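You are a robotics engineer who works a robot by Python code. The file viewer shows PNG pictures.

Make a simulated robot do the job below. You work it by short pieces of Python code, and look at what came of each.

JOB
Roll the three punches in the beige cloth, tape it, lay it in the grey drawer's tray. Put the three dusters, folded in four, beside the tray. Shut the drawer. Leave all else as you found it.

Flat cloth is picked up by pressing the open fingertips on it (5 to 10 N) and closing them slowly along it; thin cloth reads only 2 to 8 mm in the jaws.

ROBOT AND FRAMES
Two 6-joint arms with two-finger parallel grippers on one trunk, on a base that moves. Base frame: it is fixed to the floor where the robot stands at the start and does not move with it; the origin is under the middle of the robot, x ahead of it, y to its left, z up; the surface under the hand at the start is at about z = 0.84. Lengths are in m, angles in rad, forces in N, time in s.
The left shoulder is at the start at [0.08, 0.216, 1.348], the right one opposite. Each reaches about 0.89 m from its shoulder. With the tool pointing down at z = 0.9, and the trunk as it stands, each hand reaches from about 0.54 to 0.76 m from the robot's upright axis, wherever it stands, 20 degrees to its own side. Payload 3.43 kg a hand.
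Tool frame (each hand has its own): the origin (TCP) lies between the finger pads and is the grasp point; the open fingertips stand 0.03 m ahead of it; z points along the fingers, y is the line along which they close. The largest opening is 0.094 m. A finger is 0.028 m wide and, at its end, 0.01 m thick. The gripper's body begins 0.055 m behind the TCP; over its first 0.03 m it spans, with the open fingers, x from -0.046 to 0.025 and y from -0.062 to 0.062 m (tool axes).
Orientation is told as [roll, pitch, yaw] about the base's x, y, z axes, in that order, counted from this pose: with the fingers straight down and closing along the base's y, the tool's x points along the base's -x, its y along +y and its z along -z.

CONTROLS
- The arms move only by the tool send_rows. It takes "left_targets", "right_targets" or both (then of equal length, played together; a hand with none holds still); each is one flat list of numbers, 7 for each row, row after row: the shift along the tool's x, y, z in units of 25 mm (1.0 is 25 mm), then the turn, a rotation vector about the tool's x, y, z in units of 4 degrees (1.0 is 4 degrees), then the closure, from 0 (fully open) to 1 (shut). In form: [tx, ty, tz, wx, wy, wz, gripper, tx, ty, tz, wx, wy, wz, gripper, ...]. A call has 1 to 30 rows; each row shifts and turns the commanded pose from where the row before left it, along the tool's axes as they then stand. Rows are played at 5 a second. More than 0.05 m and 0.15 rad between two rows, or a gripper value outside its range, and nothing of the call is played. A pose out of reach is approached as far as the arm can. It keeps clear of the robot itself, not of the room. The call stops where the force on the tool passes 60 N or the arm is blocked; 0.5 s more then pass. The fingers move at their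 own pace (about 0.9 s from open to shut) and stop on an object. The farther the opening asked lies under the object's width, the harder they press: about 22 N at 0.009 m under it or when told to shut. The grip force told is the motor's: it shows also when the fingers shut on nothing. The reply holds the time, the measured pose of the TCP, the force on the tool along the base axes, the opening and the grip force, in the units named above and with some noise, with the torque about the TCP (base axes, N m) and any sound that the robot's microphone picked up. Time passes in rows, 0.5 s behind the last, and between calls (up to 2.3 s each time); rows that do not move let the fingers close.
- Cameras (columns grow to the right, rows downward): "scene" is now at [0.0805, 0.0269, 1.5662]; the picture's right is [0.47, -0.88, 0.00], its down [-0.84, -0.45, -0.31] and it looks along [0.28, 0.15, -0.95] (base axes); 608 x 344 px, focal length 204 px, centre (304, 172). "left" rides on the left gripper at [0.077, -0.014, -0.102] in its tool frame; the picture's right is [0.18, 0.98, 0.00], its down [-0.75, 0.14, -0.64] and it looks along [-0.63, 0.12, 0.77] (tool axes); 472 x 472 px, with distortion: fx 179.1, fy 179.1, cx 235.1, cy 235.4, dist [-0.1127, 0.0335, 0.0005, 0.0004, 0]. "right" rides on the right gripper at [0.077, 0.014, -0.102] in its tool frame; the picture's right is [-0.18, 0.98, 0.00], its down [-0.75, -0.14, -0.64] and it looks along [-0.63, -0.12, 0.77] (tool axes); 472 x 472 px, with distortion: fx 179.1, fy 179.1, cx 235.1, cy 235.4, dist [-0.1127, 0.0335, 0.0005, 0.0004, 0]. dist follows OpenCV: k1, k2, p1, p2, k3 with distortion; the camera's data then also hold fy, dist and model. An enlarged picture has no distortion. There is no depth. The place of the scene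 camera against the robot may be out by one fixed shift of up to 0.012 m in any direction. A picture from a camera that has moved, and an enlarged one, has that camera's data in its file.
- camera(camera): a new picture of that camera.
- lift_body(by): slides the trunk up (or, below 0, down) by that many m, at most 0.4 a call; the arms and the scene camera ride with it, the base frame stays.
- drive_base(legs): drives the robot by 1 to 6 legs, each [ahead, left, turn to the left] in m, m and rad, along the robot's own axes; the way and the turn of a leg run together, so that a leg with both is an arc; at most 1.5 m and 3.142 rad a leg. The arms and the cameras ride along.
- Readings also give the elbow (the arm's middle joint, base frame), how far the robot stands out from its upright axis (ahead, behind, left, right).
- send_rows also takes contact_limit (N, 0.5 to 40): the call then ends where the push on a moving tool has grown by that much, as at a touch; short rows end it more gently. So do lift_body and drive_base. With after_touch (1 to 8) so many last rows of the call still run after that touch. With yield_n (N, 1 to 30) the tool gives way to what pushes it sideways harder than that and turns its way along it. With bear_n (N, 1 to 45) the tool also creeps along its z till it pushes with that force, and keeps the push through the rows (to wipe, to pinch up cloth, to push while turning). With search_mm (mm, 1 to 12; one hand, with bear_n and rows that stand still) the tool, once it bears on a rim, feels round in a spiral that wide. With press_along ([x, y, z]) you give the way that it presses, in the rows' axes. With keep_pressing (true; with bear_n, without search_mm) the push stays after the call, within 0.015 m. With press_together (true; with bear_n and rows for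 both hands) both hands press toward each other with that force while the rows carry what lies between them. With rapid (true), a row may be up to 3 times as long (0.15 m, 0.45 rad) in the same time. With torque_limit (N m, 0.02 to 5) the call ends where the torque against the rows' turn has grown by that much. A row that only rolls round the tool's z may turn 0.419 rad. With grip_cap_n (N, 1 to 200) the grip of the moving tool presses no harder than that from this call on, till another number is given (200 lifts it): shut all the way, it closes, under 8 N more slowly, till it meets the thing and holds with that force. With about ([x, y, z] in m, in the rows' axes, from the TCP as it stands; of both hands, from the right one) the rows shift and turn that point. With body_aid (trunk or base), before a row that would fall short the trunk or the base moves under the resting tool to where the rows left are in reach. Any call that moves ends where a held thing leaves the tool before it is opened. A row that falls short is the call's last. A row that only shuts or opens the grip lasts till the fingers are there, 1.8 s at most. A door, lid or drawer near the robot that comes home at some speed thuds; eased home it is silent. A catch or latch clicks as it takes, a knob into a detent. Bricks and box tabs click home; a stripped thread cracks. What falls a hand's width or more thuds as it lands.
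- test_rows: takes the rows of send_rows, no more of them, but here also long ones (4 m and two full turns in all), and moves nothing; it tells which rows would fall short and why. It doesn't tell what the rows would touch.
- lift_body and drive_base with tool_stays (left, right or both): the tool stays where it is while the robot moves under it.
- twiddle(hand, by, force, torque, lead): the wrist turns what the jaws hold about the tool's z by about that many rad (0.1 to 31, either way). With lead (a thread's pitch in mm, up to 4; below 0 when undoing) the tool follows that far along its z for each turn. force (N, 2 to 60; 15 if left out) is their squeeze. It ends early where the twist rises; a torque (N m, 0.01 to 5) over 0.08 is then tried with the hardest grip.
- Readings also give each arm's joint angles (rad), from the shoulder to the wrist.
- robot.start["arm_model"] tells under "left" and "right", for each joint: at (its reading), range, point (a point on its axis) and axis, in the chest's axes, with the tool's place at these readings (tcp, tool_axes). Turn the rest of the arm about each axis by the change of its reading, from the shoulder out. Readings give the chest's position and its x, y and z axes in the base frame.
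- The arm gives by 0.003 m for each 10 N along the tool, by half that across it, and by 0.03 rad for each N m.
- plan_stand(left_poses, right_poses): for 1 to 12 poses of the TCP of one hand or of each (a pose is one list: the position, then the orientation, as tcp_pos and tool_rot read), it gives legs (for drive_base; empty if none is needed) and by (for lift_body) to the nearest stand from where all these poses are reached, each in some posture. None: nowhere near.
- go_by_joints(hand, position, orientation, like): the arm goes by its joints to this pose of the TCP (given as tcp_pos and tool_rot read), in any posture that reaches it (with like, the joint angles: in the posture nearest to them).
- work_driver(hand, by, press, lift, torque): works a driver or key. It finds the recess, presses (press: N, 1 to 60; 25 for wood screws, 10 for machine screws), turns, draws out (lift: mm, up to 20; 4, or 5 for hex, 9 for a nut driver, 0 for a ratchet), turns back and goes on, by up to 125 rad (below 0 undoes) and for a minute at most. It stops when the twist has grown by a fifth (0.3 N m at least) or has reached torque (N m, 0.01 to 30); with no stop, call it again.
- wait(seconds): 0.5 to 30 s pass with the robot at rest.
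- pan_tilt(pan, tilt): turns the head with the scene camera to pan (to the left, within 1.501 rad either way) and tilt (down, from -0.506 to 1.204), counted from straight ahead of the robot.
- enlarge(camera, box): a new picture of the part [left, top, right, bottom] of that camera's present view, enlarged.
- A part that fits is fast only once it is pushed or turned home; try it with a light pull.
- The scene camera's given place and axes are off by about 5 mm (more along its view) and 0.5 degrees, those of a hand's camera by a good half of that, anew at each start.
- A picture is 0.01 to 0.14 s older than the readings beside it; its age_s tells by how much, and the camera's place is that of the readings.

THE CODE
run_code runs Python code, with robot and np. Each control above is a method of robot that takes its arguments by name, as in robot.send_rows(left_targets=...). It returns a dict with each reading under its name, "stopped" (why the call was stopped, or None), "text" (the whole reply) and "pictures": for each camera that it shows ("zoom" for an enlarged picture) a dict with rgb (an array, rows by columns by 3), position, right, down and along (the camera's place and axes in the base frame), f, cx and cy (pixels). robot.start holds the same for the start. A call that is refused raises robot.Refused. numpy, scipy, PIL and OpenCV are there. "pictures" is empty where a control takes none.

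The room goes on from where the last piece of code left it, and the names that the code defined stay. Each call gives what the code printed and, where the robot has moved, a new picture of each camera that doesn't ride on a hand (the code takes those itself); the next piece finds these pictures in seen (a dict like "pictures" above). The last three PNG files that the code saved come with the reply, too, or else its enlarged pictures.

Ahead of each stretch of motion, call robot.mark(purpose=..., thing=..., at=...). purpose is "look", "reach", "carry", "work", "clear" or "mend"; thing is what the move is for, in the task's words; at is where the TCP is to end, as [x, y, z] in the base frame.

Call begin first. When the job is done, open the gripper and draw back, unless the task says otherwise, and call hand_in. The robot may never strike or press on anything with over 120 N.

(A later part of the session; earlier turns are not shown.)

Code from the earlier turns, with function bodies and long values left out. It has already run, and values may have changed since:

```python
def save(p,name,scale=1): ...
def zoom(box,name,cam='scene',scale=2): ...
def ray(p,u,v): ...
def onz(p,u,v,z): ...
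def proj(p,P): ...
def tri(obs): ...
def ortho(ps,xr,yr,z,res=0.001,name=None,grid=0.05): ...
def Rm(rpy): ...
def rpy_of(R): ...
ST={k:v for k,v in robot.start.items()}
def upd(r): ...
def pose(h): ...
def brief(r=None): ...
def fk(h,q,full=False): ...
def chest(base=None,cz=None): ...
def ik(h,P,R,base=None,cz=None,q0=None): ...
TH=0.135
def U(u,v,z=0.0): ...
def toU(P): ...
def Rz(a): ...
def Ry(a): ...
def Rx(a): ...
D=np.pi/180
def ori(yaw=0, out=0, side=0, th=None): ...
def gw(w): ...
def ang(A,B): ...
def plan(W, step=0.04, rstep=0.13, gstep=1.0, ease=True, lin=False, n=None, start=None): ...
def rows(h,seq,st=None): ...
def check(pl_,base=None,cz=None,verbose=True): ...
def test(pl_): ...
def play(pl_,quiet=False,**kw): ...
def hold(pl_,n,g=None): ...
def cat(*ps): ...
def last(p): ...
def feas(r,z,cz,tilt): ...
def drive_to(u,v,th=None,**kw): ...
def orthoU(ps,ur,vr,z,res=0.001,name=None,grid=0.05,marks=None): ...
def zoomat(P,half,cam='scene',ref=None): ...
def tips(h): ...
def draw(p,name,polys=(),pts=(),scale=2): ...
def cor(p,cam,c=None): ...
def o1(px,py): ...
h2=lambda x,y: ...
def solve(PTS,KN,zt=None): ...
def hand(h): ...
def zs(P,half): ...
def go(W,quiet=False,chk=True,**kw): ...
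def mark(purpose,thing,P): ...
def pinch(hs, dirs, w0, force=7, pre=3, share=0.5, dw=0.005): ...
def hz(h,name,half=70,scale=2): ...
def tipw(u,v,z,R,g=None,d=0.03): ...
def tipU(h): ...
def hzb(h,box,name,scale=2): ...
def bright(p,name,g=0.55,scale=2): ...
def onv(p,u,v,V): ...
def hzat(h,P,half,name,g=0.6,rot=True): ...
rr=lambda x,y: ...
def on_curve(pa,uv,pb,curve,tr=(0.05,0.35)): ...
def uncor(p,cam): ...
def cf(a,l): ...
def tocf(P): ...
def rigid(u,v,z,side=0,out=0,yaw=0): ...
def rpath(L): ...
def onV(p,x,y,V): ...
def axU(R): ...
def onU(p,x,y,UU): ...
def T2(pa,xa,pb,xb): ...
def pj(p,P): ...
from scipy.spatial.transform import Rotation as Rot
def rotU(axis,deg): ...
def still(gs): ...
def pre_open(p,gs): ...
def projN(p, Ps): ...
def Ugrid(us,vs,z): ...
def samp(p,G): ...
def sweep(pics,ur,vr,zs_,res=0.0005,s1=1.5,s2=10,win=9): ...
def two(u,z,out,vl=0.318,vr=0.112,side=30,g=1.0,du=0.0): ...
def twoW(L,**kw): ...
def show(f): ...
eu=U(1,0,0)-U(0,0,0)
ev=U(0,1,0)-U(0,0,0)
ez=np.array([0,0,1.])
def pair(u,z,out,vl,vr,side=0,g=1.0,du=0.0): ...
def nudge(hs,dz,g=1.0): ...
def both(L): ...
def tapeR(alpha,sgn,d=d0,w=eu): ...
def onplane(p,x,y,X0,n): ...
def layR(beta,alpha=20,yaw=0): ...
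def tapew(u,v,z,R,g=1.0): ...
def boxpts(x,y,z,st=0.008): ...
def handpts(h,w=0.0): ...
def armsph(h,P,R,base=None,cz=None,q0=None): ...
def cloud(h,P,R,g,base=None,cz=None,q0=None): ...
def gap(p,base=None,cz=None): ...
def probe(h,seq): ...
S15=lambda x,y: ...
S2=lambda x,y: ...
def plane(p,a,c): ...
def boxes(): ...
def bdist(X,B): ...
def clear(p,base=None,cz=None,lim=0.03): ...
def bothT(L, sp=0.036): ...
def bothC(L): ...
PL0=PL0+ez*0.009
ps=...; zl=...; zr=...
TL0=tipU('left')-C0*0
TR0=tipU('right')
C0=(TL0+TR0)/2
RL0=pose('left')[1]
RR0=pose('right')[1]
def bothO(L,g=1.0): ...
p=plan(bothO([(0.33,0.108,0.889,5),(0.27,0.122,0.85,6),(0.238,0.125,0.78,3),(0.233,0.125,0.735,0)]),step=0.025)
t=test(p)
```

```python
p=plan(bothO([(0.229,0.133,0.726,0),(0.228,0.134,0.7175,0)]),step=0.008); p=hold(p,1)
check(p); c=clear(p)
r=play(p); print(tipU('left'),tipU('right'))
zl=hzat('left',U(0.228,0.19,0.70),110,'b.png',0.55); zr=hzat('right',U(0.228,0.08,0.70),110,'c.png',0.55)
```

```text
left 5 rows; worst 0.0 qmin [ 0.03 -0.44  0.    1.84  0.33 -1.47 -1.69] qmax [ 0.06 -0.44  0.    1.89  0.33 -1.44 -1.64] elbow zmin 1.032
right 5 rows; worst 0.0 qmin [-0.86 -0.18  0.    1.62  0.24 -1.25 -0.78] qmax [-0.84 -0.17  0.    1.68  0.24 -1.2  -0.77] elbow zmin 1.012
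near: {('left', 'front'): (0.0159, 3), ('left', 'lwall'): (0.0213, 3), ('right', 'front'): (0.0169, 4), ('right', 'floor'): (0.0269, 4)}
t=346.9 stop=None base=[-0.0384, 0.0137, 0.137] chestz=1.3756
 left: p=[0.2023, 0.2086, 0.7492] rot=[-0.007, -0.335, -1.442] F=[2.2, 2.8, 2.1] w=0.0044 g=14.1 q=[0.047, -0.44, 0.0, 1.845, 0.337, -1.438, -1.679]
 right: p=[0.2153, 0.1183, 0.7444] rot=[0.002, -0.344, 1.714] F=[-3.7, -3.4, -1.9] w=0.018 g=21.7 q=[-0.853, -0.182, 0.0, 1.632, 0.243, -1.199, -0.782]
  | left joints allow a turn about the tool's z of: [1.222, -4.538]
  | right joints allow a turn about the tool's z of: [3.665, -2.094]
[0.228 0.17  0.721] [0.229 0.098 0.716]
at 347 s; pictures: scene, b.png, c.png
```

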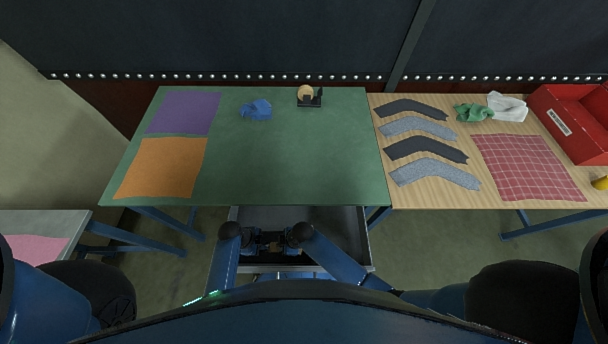

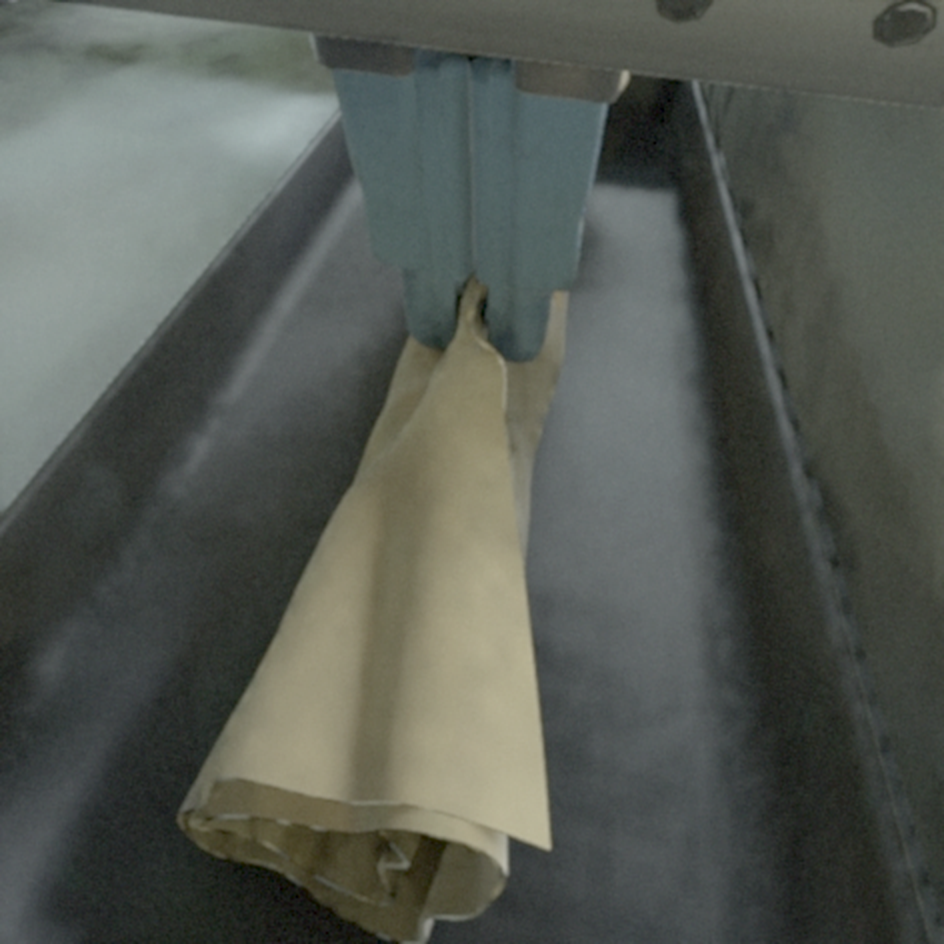

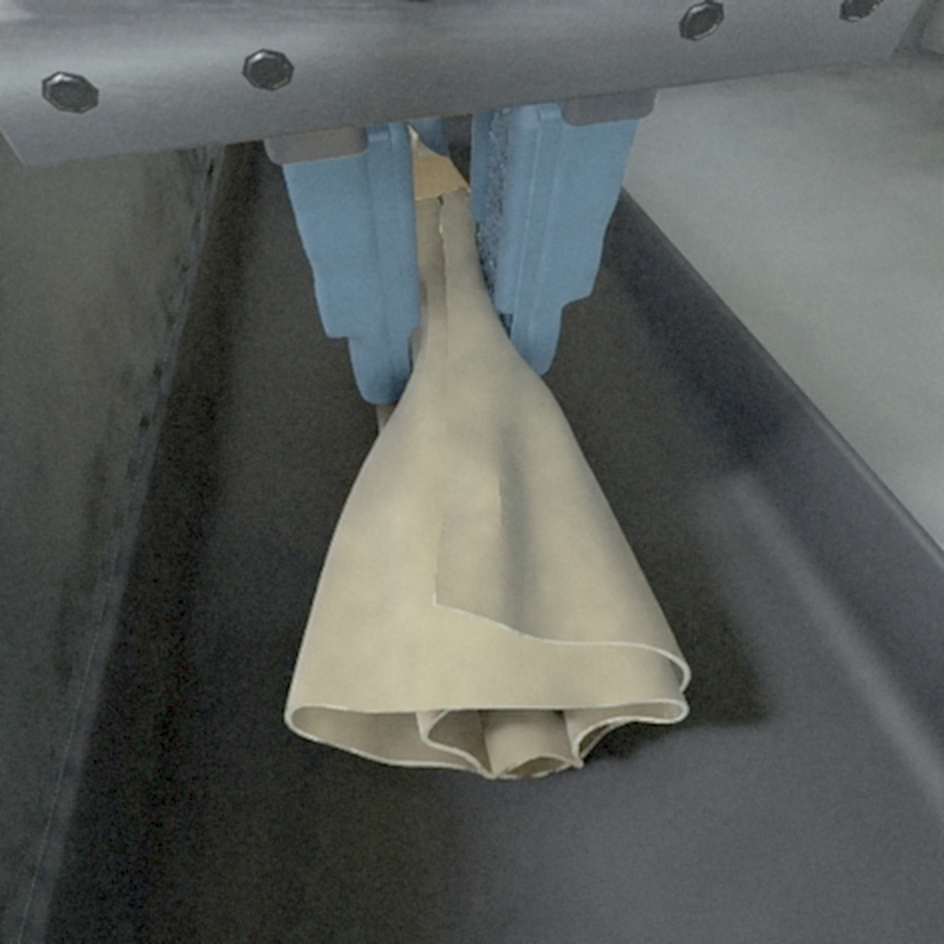

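```python
Pl,Rl_=pose('left'); Pr,Rr_=pose('right'); g3=gw(0.036)
p={'left':[(Pl,Rl_,1.0)]*2,'right':[(Pr-ez*0.004,Rr_,1.0),(Pr-ez*0.007,Rr_,1.0)]}
r=play(p,quiet=True); print(ST['left_force'],ST['right_force'])
Pl,Rl_=pose('left'); Pr,Rr_=pose('right')
p0={'left':[(Pl,Rl_,g3)],'right':[(Pr,Rr_,g3)]}
p=cat(p0,plan({'left':[(Pl+ez*0.03+ev*0.004,Rl_,g3),(Pl+ez*0.085+ev*0.03+eu*0.015,rotU('v',-4)@Rl_,g3)],'right':[(Pr+ez*0.035-ev*0.008,Rr_,g3),(Pr+ez*0.095-ev*0.06+eu*0.015,rotU('v',-4)@Rr_,g3)]},step=0.03,start=last(p0)))
check(p); c=clear(p); t=test(p)
if 'every row' in t['text']:
    mark('clear','taped roll',p['right'][-1][0]); r=play(p); print(tipU('left'),tipU('right'))
    zl=hzat('left',U(0.228,0.15,0.70),90,'b.png',0.55); zr=hzat('right',U(0.228,0.12,0.70),90,'c.png',0.55)
    ps=zs(U(0.228,0.13,0.70),50); bright(ps,'a.png',0.6,1.5)
```

```text
[3.2, 2.7, 2.1] [-6.4, -4.3, 6.6]
left 6 rows; worst 0.0 qmin [ 0.06 -0.47  0.    1.84  0.33 -1.67 -1.77] qmax [ 0.22 -0.44  0.    2.12  0.34 -1.44 -1.68] elbow zmin 1.032
right 6 rows; worst 0.0 qmin [-0.86 -0.31  0.    1.61  0.22 -1.44 -0.9 ] qmax [-0.69 -0.17  0.    2.02  0.24 -1.18 -0.78] elbow zmin 1.013
near: {('left', 'front'): (0.0168, 0), ('left', 'lwall'): (0.0226, 0), ('left', 'trayN'): (0.0246, 0), ('right', 'front'): (0.0175, 0), ('right', 'floor'): (0.0237, 0), ('right', 'trayN'): (0.0217, 0), ('right', 'trayF'): (0.0269, 0)}
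every row is in reach
t=355.5 stop=None base=[-0.0384, 0.0137, 0.137] chestz=1.3756
 left: p=[0.2135, 0.2392, 0.8337] rot=[0.061, -0.333, -1.461] F=[0.4, 2.1, -0.9] w=0.0356 g=0.0 q=[0.194, -0.457, 0.0, 2.122, 0.34, -1.672, -1.751]
 right: p=[0.2396, 0.0613, 0.8336] rot=[-0.072, -0.346, 1.738] F=[-2.8, 1.3, -1.2] w=0.036 g=0.0 q=[-0.679, -0.318, 0.0, 2.025, 0.23, -1.438, -0.908]
  | left joints allow a turn about the tool's z of: [1.222, -4.712]
  | right joints allow a turn about the tool's z of: [3.84, -2.094]
[0.245 0.198 0.805] [0.248 0.039 0.805]
at 356 s; pictures: scene, b.png, c.png, a.png
```

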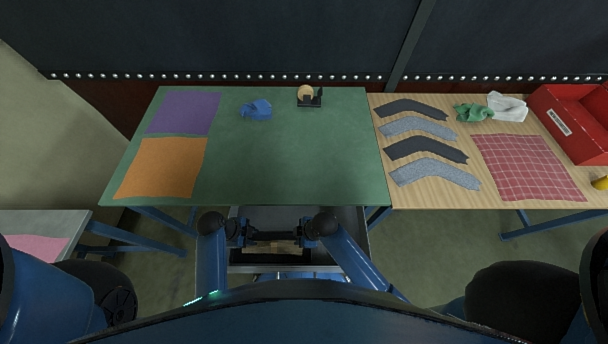

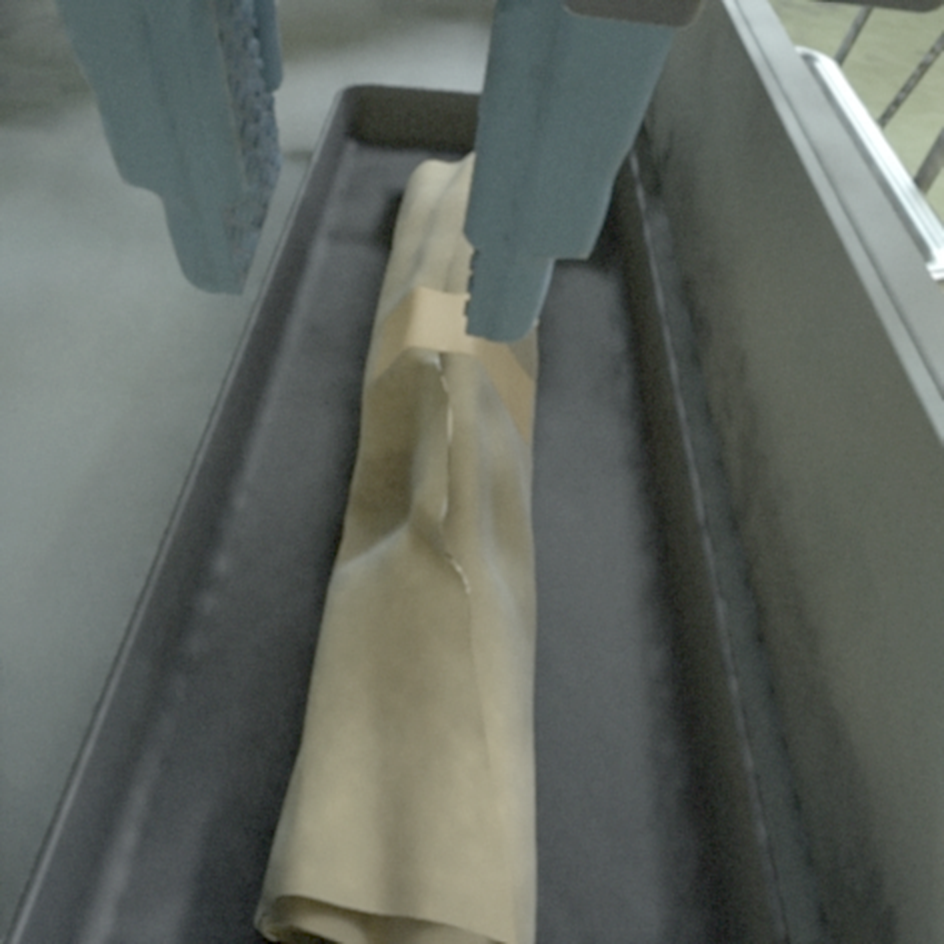

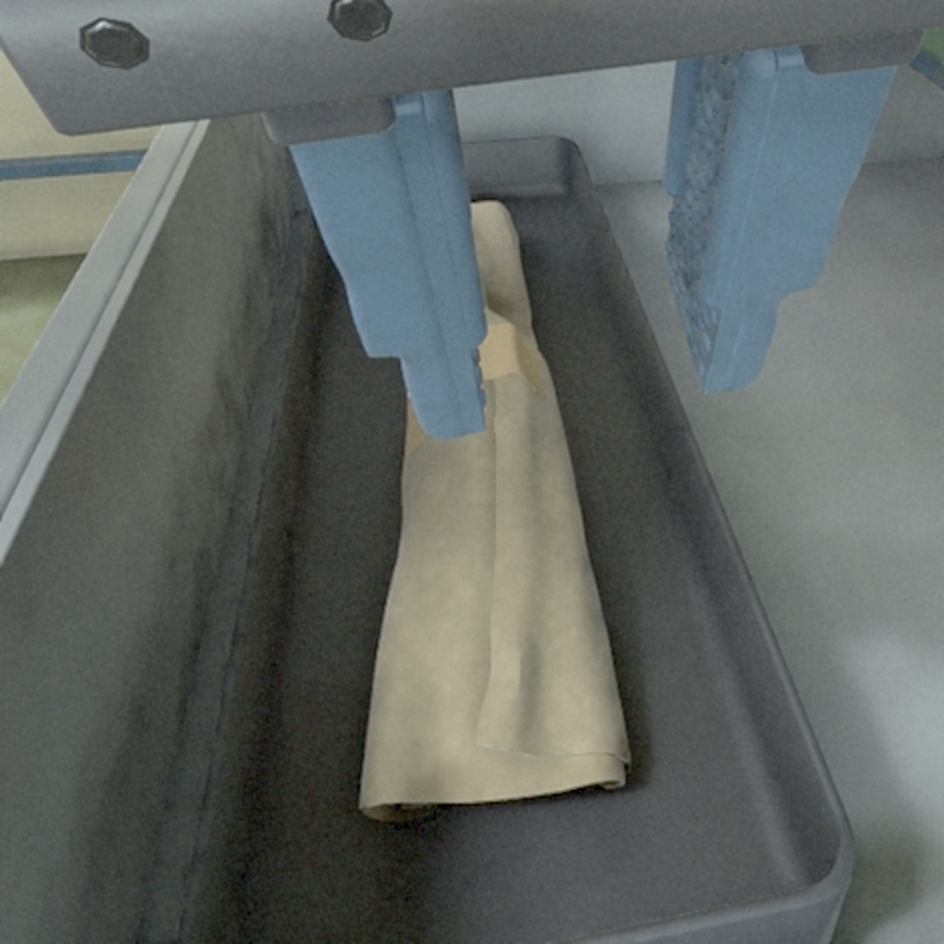

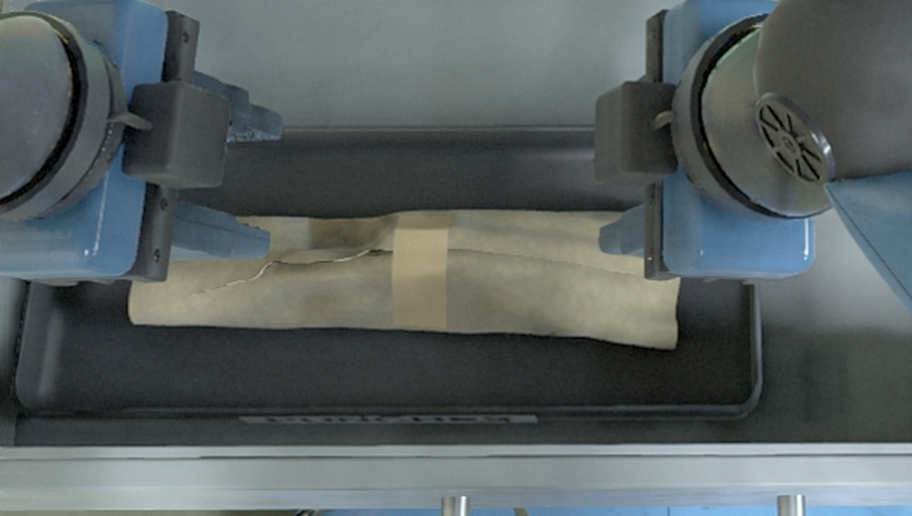

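```python
def pairw(u,v,z,phi=0,half=0.135,out=0,g=1.0,side=0,sl=None,sr=None):
    Q=rotU('z',phi); c=U(u,v,z); lv=Q@ev; o={}
    for h,s,sd in (('left',1,sl),('right',-1,sr)):
        R=Q@ori(-90*s,0,-(side if sd is None else sd)*s); R=Rot.from_rotvec(-lv*out*D).as_matrix()@R
        o[h]=(c+lv*half*s-R[:,2]*0.03,R,g)
    return o
def pairW(L,**kw):
    ws=[pairw(*x[:-1],**{**kw,**x[-1]}) if isinstance(x[-1],dict) else pairw(*x,**kw) for x in L]
    return {h:[w[h] for w in ws] for h in('left','right')}
def fw(phi): return np.array([np.cos(phi*D),np.sin(phi*D)])
def bs(u,v,th=None):
    b_=U(u,v); return [b_[0],b_[1],TH if th is None else th]
q00={'left':np.array([-0.2,0.3,0,1.5,0,-1.7,-1.3]),'right':np.array([-0.2,0.3,0,1.5,0,-1.7,-1.3])}
def ikrep(w,base,cz):
    s=''
    for h in w:
        q,e,el=ik(h,w[h][0],w[h][1],base,cz,q00[h]); s+=f' {h[0]}: e={e:.3f} q={q[[0,1,3,4,5,6]].round(2).tolist()}'
    return s
for cz in (1.42,1.47):
    base=bs(0.03,0.53); C=np.array([0.555,0.47]); ph=50
    e_=C-0.068*fw(ph); s_=e_+0.15*fw(ph)
    for nm,w in [('pinch1',pairw(0.543,0.617,0.842,0,0.133)),('lift',pairw(0.55,0.61,0.99,5,0.133,12)),('start',pairw(*s_,0.99,ph,0.133,12)),('end',pairw(*e_,0.85,ph,0.133,25)),
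                 ('pinch2',pairw(*C,0.842,ph-90,0.065)),('lift2',pairw(*C,0.99,ph-90,0.065,12))]:
        print(cz,nm,ikrep(w,base,cz)); o=gap({h:[w[h]] for h in w},base,cz)
```

```text
1.42 pinch1  l: e=0.000 q=[0.01, 0.22, 1.48, 0.0, -1.7, -1.58] r: e=0.000 q=[-0.37, 0.31, 1.35, 0.0, -1.66, -1.2]
gap hand-hand 0.174 hand-arm 0.179 arm-arm 0.166 | lowest L 0.842 R 0.842 rows [0 0 0 0 0]
1.42 lift  l: e=0.000 q=[-0.02, 0.17, 2.01, -0.02, -1.97, -1.48] r: e=0.000 q=[-0.38, 0.3, 1.82, -0.06, -1.92, -1.31]
gap hand-hand 0.174 hand-arm 0.179 arm-arm 0.166 | lowest L 0.988 R 0.988 rows [0 0 0 0 0]
1.42 start  l: e=0.015 q=[-0.43, 0.18, 1.96, -0.23, -2.01, -0.39] r: e=0.000 q=[-0.17, 0.7, 1.16, 0.14, -1.69, -2.25]
gap hand-hand 0.174 hand-arm 0.120 arm-arm 0.114 | lowest L 0.988 R 0.988 rows [0 0 0 0 0]
1.42 end  l: e=0.000 q=[-0.93, 0.11, 1.57, -0.43, -1.77, 0.17] r: e=0.000 q=[0.13, 0.25, 1.4, 0.37, -1.41, -2.59]
gap hand-hand 0.174 hand-arm 0.110 arm-arm 0.048 | lowest L 0.846 R 0.846 rows [0 0 0 0 0]
1.42 pinch2  l: e=0.000 q=[-0.43, 0.55, 0.96, 0.0, -1.52, -1.83] r: e=0.000 q=[-0.26, 0.17, 1.54, 0.0, -1.71, -0.62]
gap hand-hand 0.038 hand-arm 0.046 arm-arm 0.030 | lowest L 0.842 R 0.842 rows [0 0 0 0 0]
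1.42 lift2  l: e=0.000 q=[-0.41, 0.45, 1.59, 0.06, -1.84, -1.84] r: e=0.009 q=[-0.36, 0.18, 1.98, -0.21, -2.01, -0.62]
gap hand-hand 0.038 hand-arm 0.046 arm-arm 0.034 | lowest L 0.988 R 0.988 rows [0 0 0 0 0]
1.47 pinch1  l: e=0.000 q=[0.01, 0.23, 1.31, 0.0, -1.54, -1.58] r: e=0.000 q=[-0.37, 0.33, 1.16, 0.0, -1.49, -1.2]
gap hand-hand 0.174 hand-arm 0.179 arm-arm 0.166 | lowest L 0.842 R 0.842 rows [0 0 0 0 0]
1.47 lift  l: e=0.000 q=[-0.02, 0.11, 1.91, -0.02, -1.81, -1.47] r: e=0.000 q=[-0.38, 0.25, 1.72, -0.06, -1.77, -1.3]
gap hand-hand 0.174 hand-arm 0.179 arm-arm 0.166 | lowest L 0.988 R 0.988 rows [0 0 0 0 0]
1.47 start  l: e=0.000 q=[-0.42, 0.17, 1.84, -0.22, -1.94, -0.36] r: e=0.000 q=[-0.17, 0.68, 1.03, 0.14, -1.55, -2.27]
gap hand-hand 0.174 hand-arm 0.132 arm-arm 0.107 | lowest L 0.988 R 0.988 rows [0 0 0 0 0]
1.47 end  l: e=0.000 q=[-0.93, 0.12, 1.4, -0.42, -1.63, 0.23] r: e=0.000 q=[0.13, 0.27, 1.21, 0.38, -1.25, -2.65]
gap hand-hand 0.174 hand-arm 0.131 arm-arm 0.055 | lowest L 0.846 R 0.846 rows [0 0 0 0 0]
1.47 pinch2  l: e=0.000 q=[-0.43, 0.62, 0.68, 0.0, -1.3, -1.83] r: e=0.000 q=[-0.26, 0.18, 1.37, 0.0, -1.55, -0.62]
gap hand-hand 0.038 hand-arm 0.046 arm-arm 0.030 | lowest L 0.842 R 0.842 rows [0 0 0 0 0]
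1.47 lift2  l: e=0.000 q=[-0.41, 0.41, 1.49, 0.06, -1.7, -1.85] r: e=0.000 q=[-0.36, 0.14, 1.87, -0.19, -1.91, -0.59]
gap hand-hand 0.038 hand-arm 0.046 arm-arm 0.030 | lowest L 0.988 R 0.988 rows [0 0 0 0 0]
at 356 s; pictures: none, as the robot has not moved
```

```python
mark('reach','orange duster',U(0.543,0.485,0.92))
r=upd(robot.lift_body(by=0.085)); print(tipU('left'),tipU('right'),ST['chest position'])
b=toU([*ST['robot x, y, heading'][:2],0]); du,dv=0.02-b[0],0.53-b[1]; g3=gw(0.03)
W=pairW([(0.33,0.112,0.905,0,0.11,3,g3,8),(0.535-du,0.617-dv,0.90,0,0.133,0,g3)])
p=plan(W,step=0.045)
check(p); c=clear(p); t=test(p)
if 'every row' in t['text']:
    play(p,quiet=True)
    r=drive_to(0.02,0.53); brief(r); print(tipU('left'),tipU('right'),toU([*ST['robot x, y, heading'][:2],0]))
    ps=zs(U(0.55,0.615,0.84),90); save(ps,'a.png',1.5)
    pl_=hand('left'); pr_=hand('right')
    orthoU([pl_],(0.35,0.75),(0.55,0.82),0.841,0.0005,'b.png',0.05); orthoU([pr_],(0.35,0.75),(0.41,0.68),0.841,0.0005,'c.png',0.05)
```

```text
[0.245 0.198 0.889] [0.247 0.039 0.889] [-0.0375, 0.0167, 1.4611]
left 7 rows; worst 0.0 qmin [ 0.01 -0.4   0.    1.52  0.   -1.79 -1.72] qmax [ 0.17  0.22  0.    2.11  0.29 -1.7  -1.58] elbow zmin 1.097
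right 7 rows; worst 0.0 qmin [-0.64 -0.26  0.    1.39  0.   -1.74 -1.2 ] qmax [-0.37  0.31  0.    2.    0.2  -1.51 -0.93] elbow zmin 1.097
near: {}
every row is in reach
t=363.0 stop=None base=[-0.0488, 0.5302, 0.136] chestz=1.4611
 left: p=[0.4282, 0.8116, 0.9309] rot=[0.005, 0.0, -1.442] F=[0.4, 2.3, -0.4] w=0.0296 g=0.0 q=[-0.002, 0.22, 0.0, 1.529, 0.002, -1.744, -1.578]
 right: p=[0.463, 0.5484, 0.9321] rot=[-0.004, 0.0, 1.709] F=[-2.1, 0.0, -0.6] w=0.0304 g=0.1 q=[-0.363, 0.302, 0.0, 1.419, -0.002, -1.719, -1.206]
[0.534 0.747 0.901] [0.533 0.481 0.902] [0.023 0.532 0.   ]
at 363 s; pictures: scene, a.png, b.png, c.png
```

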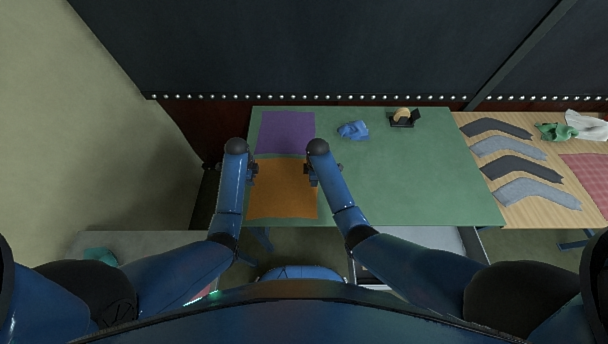

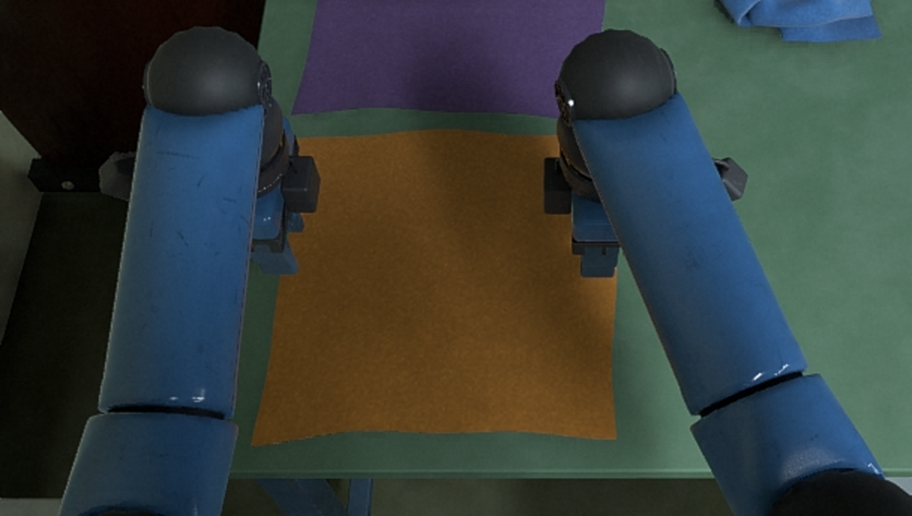

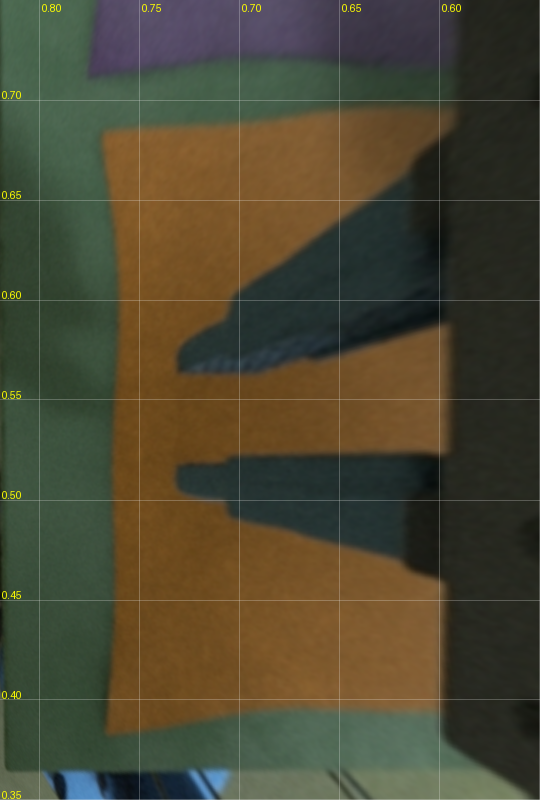

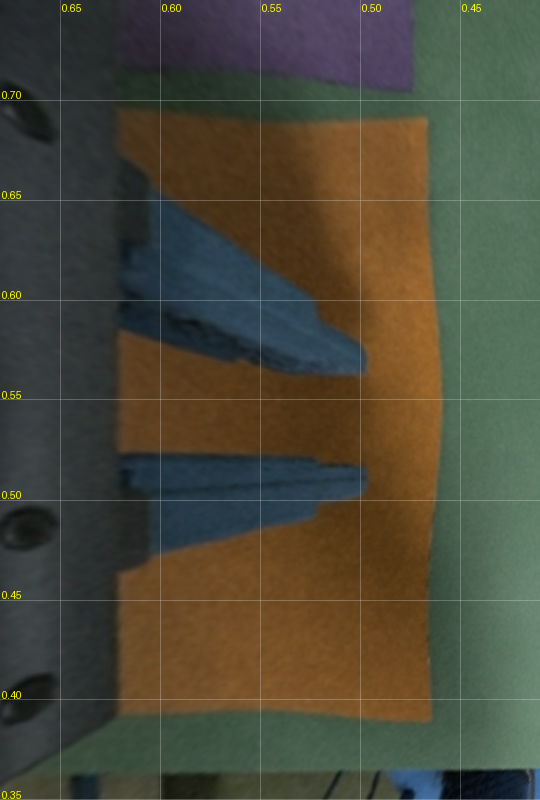

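```python
RL=ori(-90,0,0); RR=ori(90,0,0); Z3=np.zeros(3)
p=plan({'left':[tipw(0.5345,0.744,0.853,RL,g3),tipw(0.5345,0.744,0.8435,RL,g3)],'right':[tipw(0.540,0.478,0.853,RR,g3),tipw(0.540,0.478,0.8435,RR,g3)]},step=0.02)
mark('reach','orange duster',p['right'][-1][0]); play(p,quiet=True); print(tipU('left'),tipU('right'))
r=pinch(['left','right'],[Z3,Z3],w0=0.03,force=7,pre=2); print(tipU('left'),tipU('right'))
zl=hzat('left',U(0.535,0.745,0.845),70,'b.png',0.6); zr=hzat('right',U(0.54,0.477,0.845),70,'c.png',0.6)
```

```text
[0.535 0.746 0.843] [0.54  0.479 0.844]
t=373.4 stop=None base=[-0.0521, 0.5307, 0.14] chestz=1.4611
 left: p=[0.4292, 0.8106, 0.8718] rot=[0.004, 0.0, -1.433] F=[0.6, -1.4, 7.0] w=0.0 g=12.6 q=[-0.01, 0.232, 0.0, 1.328, 0.0, -1.557, -1.564]
 right: p=[0.4709, 0.548, 0.8716] rot=[-0.004, 0.002, 1.709] F=[-3.9, 0.3, 6.7] w=0.0 g=17.4 q=[-0.351, 0.337, 0.0, 1.176, -0.002, -1.511, -1.218]
  | left joints allow a turn about the tool's z of: [1.396, -4.538]
  | right joints allow a turn about the tool's z of: [4.189, -1.745]
[0.535 0.745 0.842] [0.54  0.48  0.842]
at 373 s; pictures: scene, b.png, c.png
```

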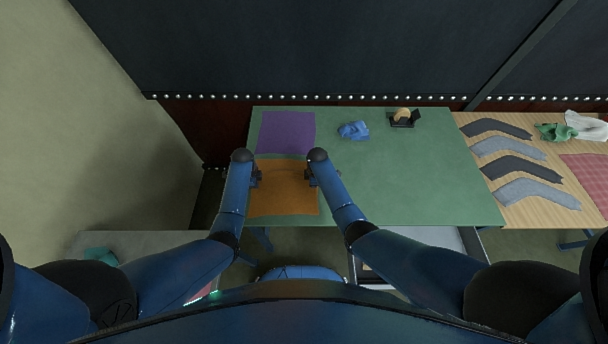

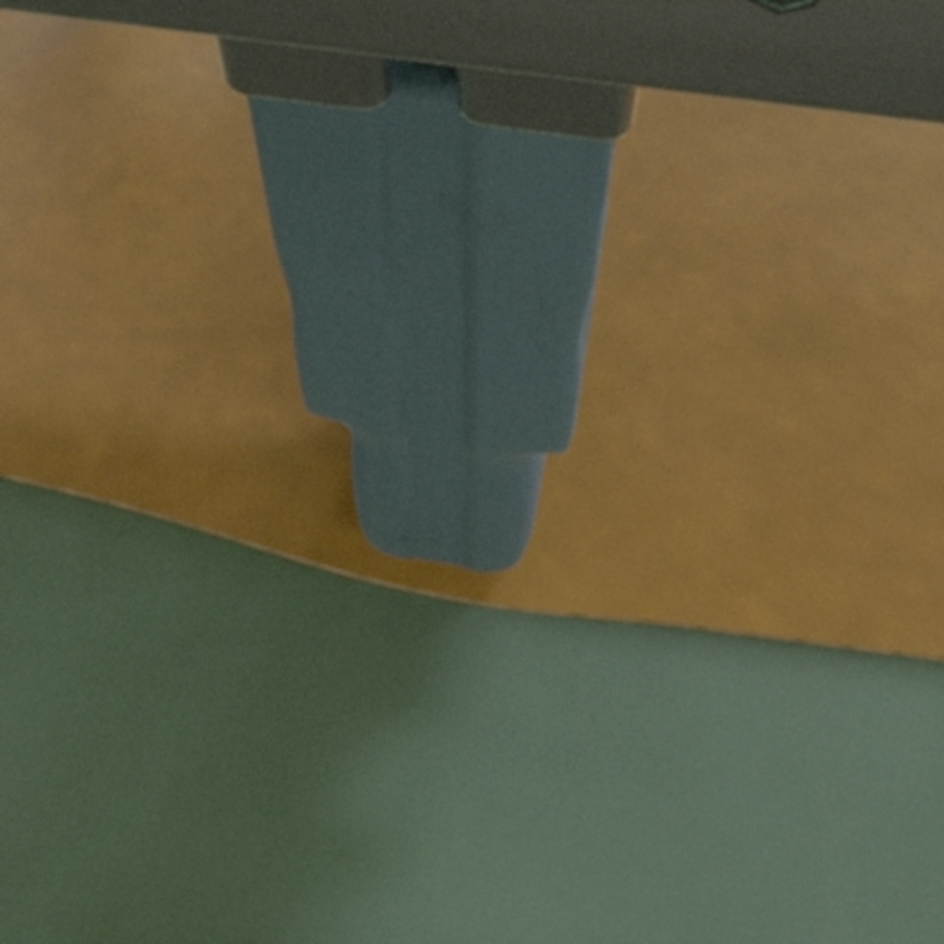

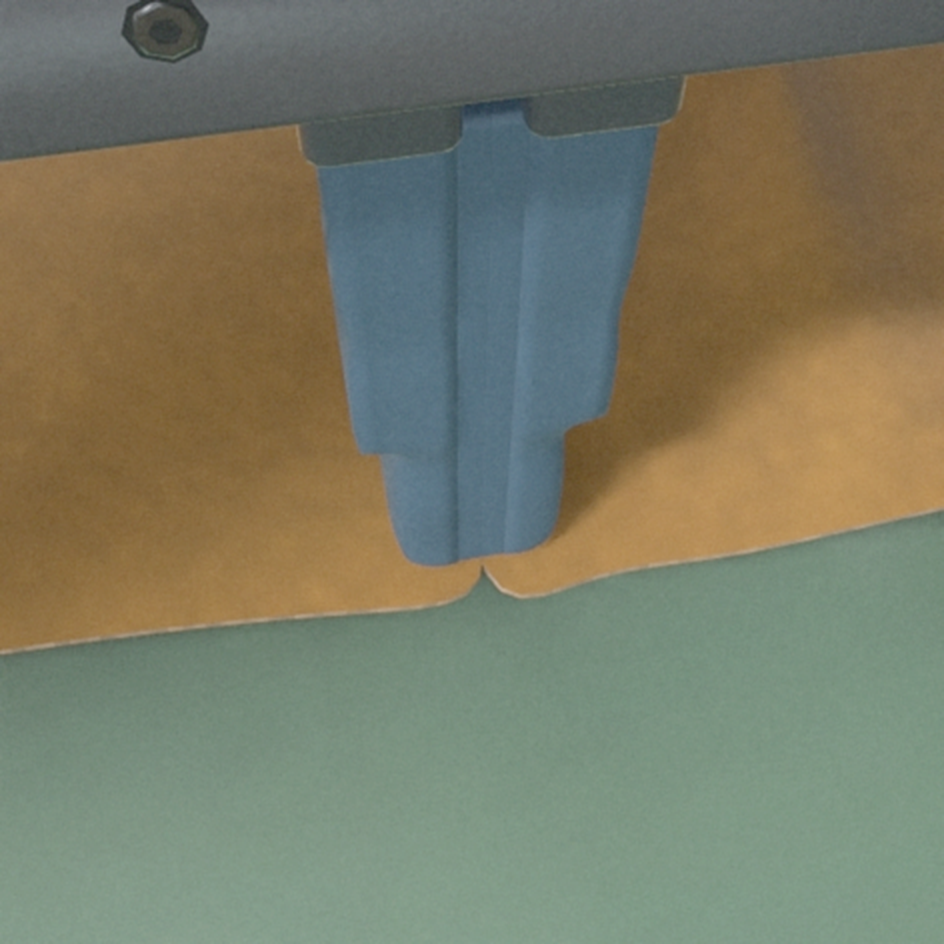

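```python
g6=gw(0.058)
mark('mend','orange duster: pinch again, wider',pose('right')[0])
p=nudge(['left','right'],0.008,1.0); p=hold(p,1,{'left':g6,'right':g6}); play(p,quiet=True); print(tipU('left'),tipU('right'),ST['left_width'],ST['right_width'])
pl_=hand('left'); pr_=hand('right')
orthoU([pl_],(0.35,0.75),(0.55,0.82),0.841,0.0005,'a.png',0.05); orthoU([pr_],(0.35,0.75),(0.41,0.68),0.841,0.0005,'b.png',0.05)
zr=hzat('right',U(0.54,0.477,0.845),70,'c.png',0.6)
```

```text
[0.534 0.745 0.847] [0.54  0.479 0.846] 0.0584 0.0576
at 375 s; pictures: scene, a.png, b.png, c.png
```

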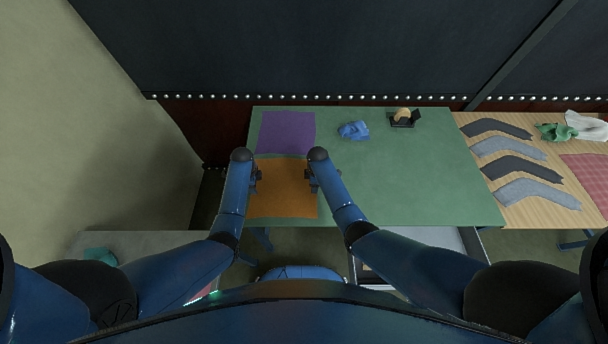

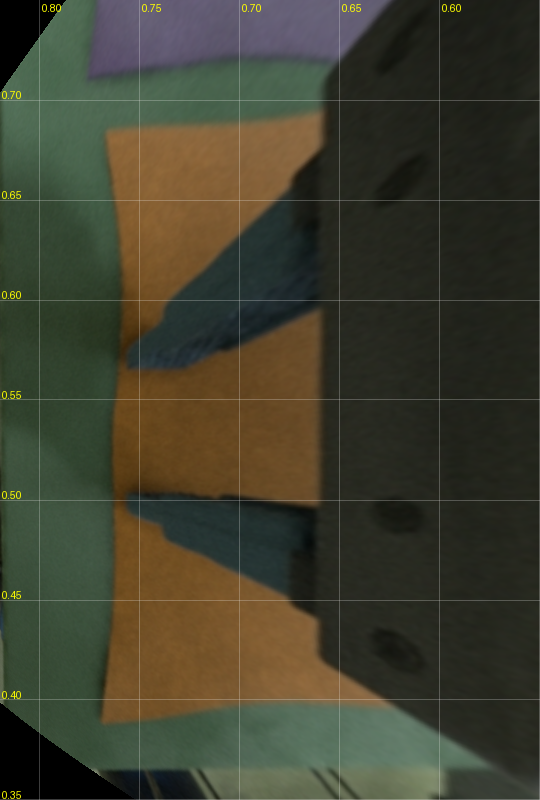

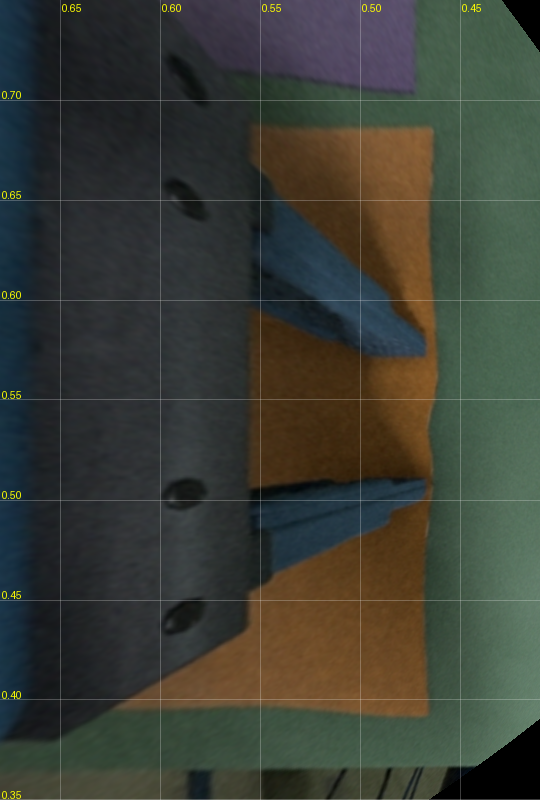

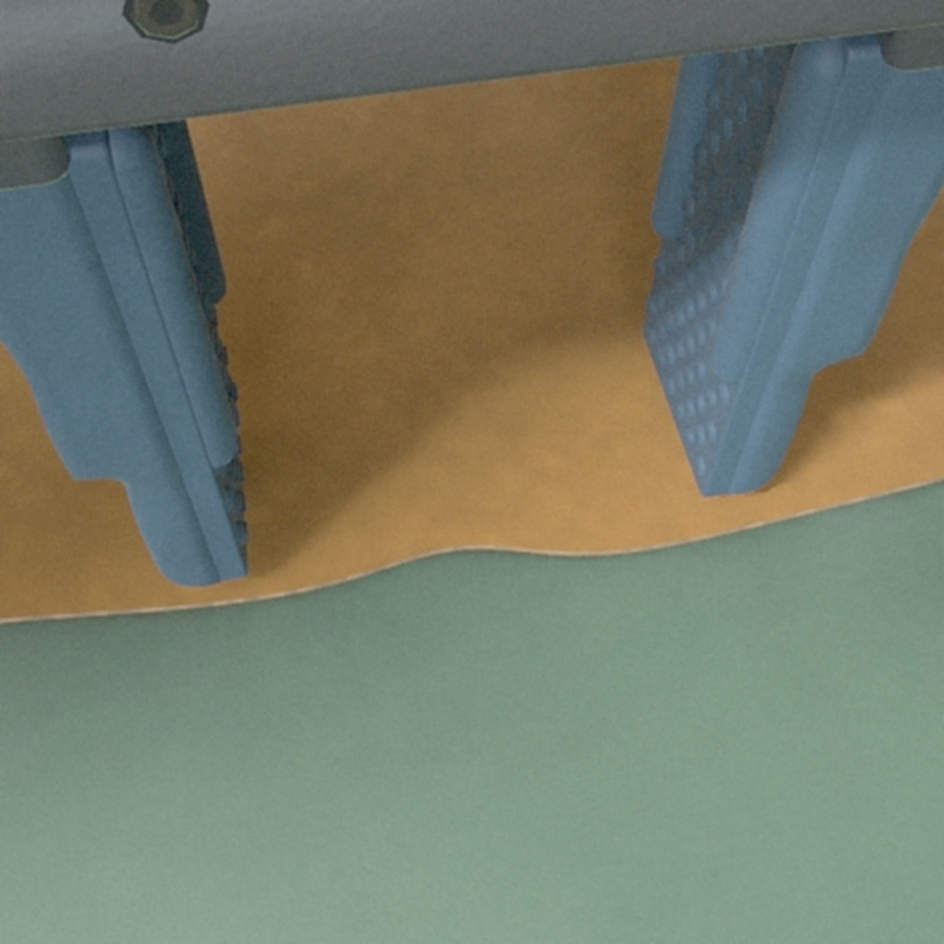

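```python
def pinch2(T,w0,force=9,pre=3,dw=0.005,creep=0.0002,dirs=None,share=0.0):
    # T: {hand:(P,R)}; closes steadily while creeping a hair along the tool's x so that rows keep their pace
    ws=list(np.arange(w0-dw,0.0115,-dw))+[0.0]; p={}
    for h,(P,R) in T.items():
        d=np.zeros(3) if dirs is None else np.array(dirs[h])
        s=[(P,R,gw(w0))]*pre; prev=w0
        for i,w in enumerate(ws):
            s.append((P+R[:,0]*creep*(i+1)+d*(w0-prev)*share,R,gw(w))); prev=w
        s+=[(P+R[:,0]*creep*(len(ws)+1+k)+d*(w0-0.003)*share,R,1.0) for k in range(3)]
        p[h]=s
    return play(p,bear_n=force)
r=pinch2({'left':tipw(0.5365,0.742,0.8435,RL)[:2],'right':tipw(0.539,0.482,0.8435,RR)[:2]},0.058,force=9); print(tipU('left'),tipU('right'))
zl=hzat('left',U(0.535,0.745,0.845),90,'b.png',0.6); zr=hzat('right',U(0.54,0.477,0.845),90,'c.png',0.6)
ps=zs(U(0.55,0.615,0.84),70); save(ps,'a.png',1.5)
```

```text
t=385.5 stop=None base=[-0.0521, 0.5307, 0.14] chestz=1.4612
 left: p=[0.4312, 0.8087, 0.8718] rot=[0.005, -0.002, -1.44] F=[-0.9, -1.2, 9.8] w=0.0056 g=2.5 q=[-0.014, 0.237, 0.0, 1.319, 0.002, -1.552, -1.566]
 right: p=[0.4698, 0.5496, 0.8715] rot=[-0.003, -0.003, 1.702] F=[0.9, 1.3, 8.9] w=0.0028 g=22.3 q=[-0.353, 0.337, 0.0, 1.175, 0.002, -1.51, -1.21]
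  | left joints allow a turn about the tool's z of: [1.396, -4.538]
  | right joints allow a turn about the tool's z of: [4.189, -1.745]
[0.536 0.743 0.842] [0.54  0.481 0.842]
at 386 s; pictures: scene, b.png, c.png, a.png
```

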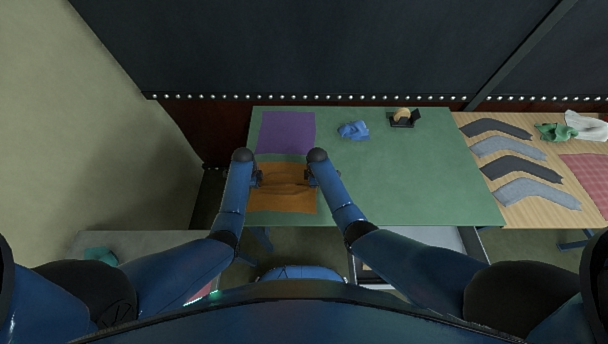

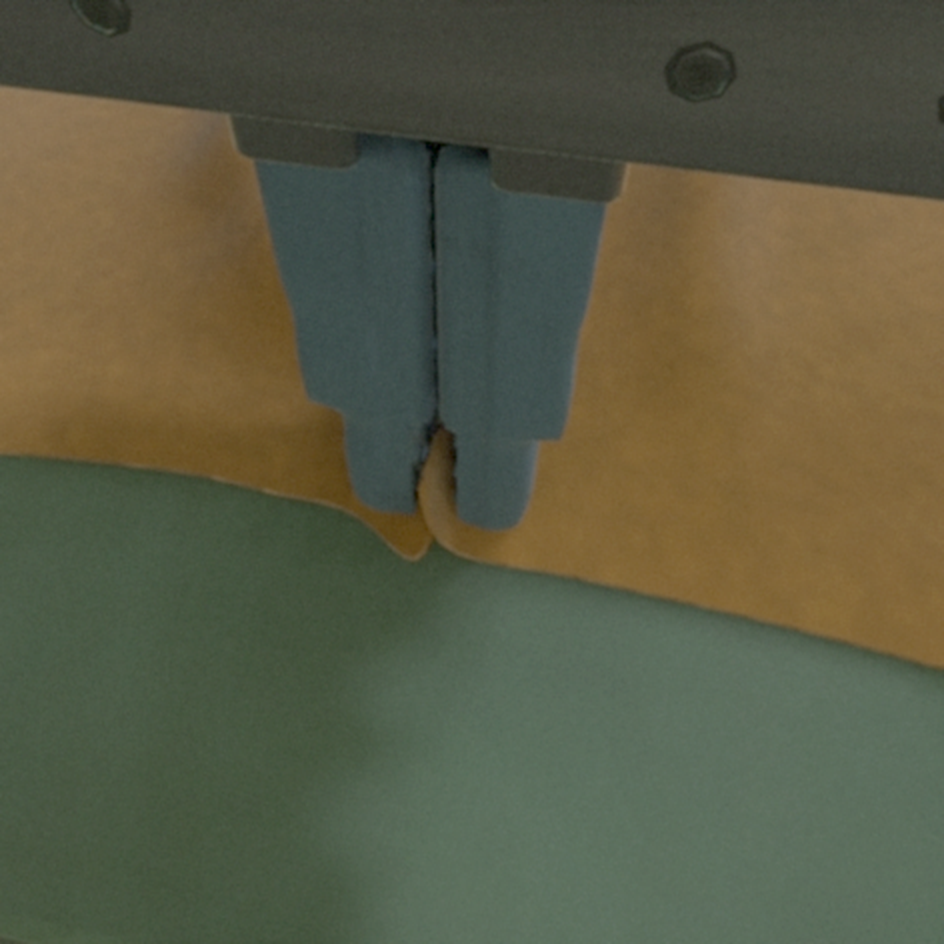

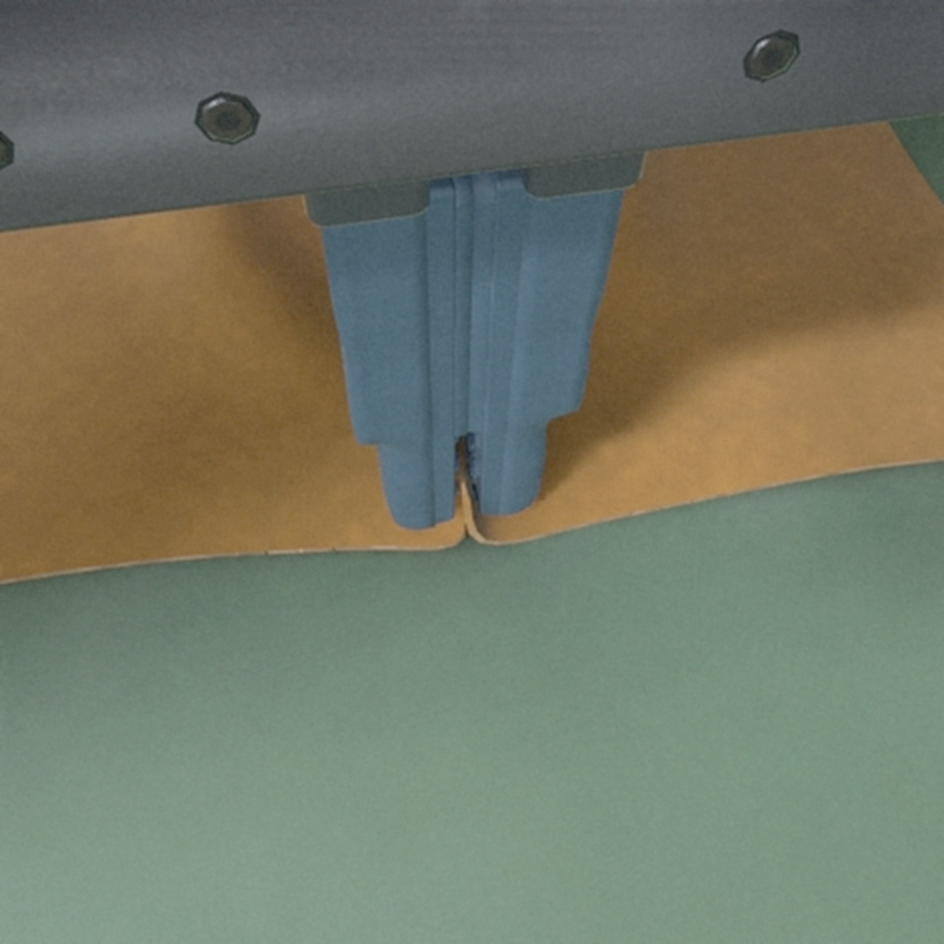

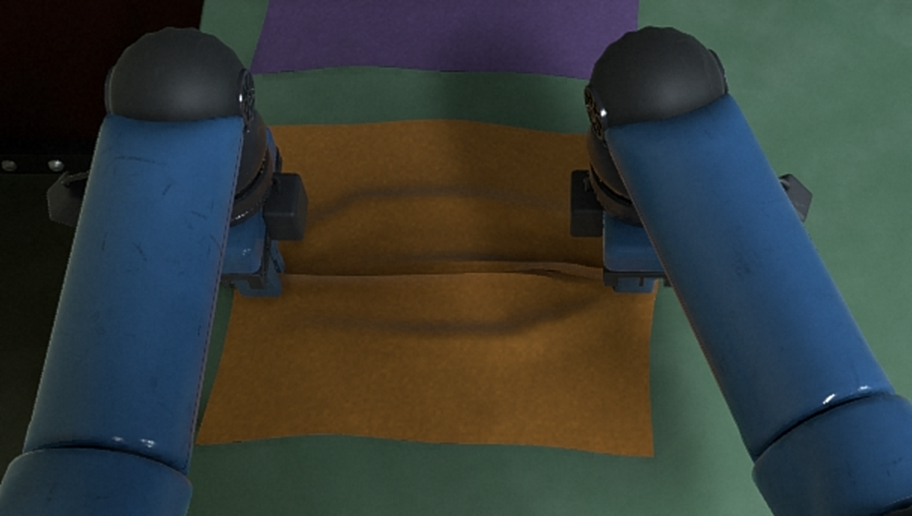

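```python
P,R=pose('left')
p={'left':[(P+ez*0.0025,R,gw(0.012)),(P+ez*0.0025,R,gw(0.012)),(P+ez*0.0025,R,1.0),(P+ez*0.0025,R,1.0)]}
r=play(p); print(tipU('left'),tipU('right'))
pl_=hand('left'); pr_=hand('right')
orthoU([pl_],(0.35,0.75),(0.55,0.82),0.841,0.0005,'a.png',0.05); orthoU([pr_],(0.35,0.75),(0.41,0.68),0.841,0.0005,'b.png',0.05)
```

```text
t=386.7 stop=None base=[-0.0521, 0.5307, 0.14] chestz=1.4611
 left: p=[0.4303, 0.8094, 0.872] rot=[0.0, -0.003, -1.44] F=[1.0, 0.7, 2.3] w=0.0024 g=22.2 q=[-0.012, 0.237, 0.0, 1.321, 0.003, -1.56, -1.569]
 right: p=[0.4699, 0.5496, 0.8715] rot=[-0.002, -0.002, 1.702] F=[0.3, 0.3, 9.6] w=0.0028 g=21.5 q=[-0.353, 0.337, 0.0, 1.176, 0.002, -1.511, -1.21]
  | left joints allow a turn about the tool's z of: [1.396, -4.538]
[0.535 0.744 0.842] [0.54  0.481 0.842]
at 387 s; pictures: scene, a.png, b.png
```

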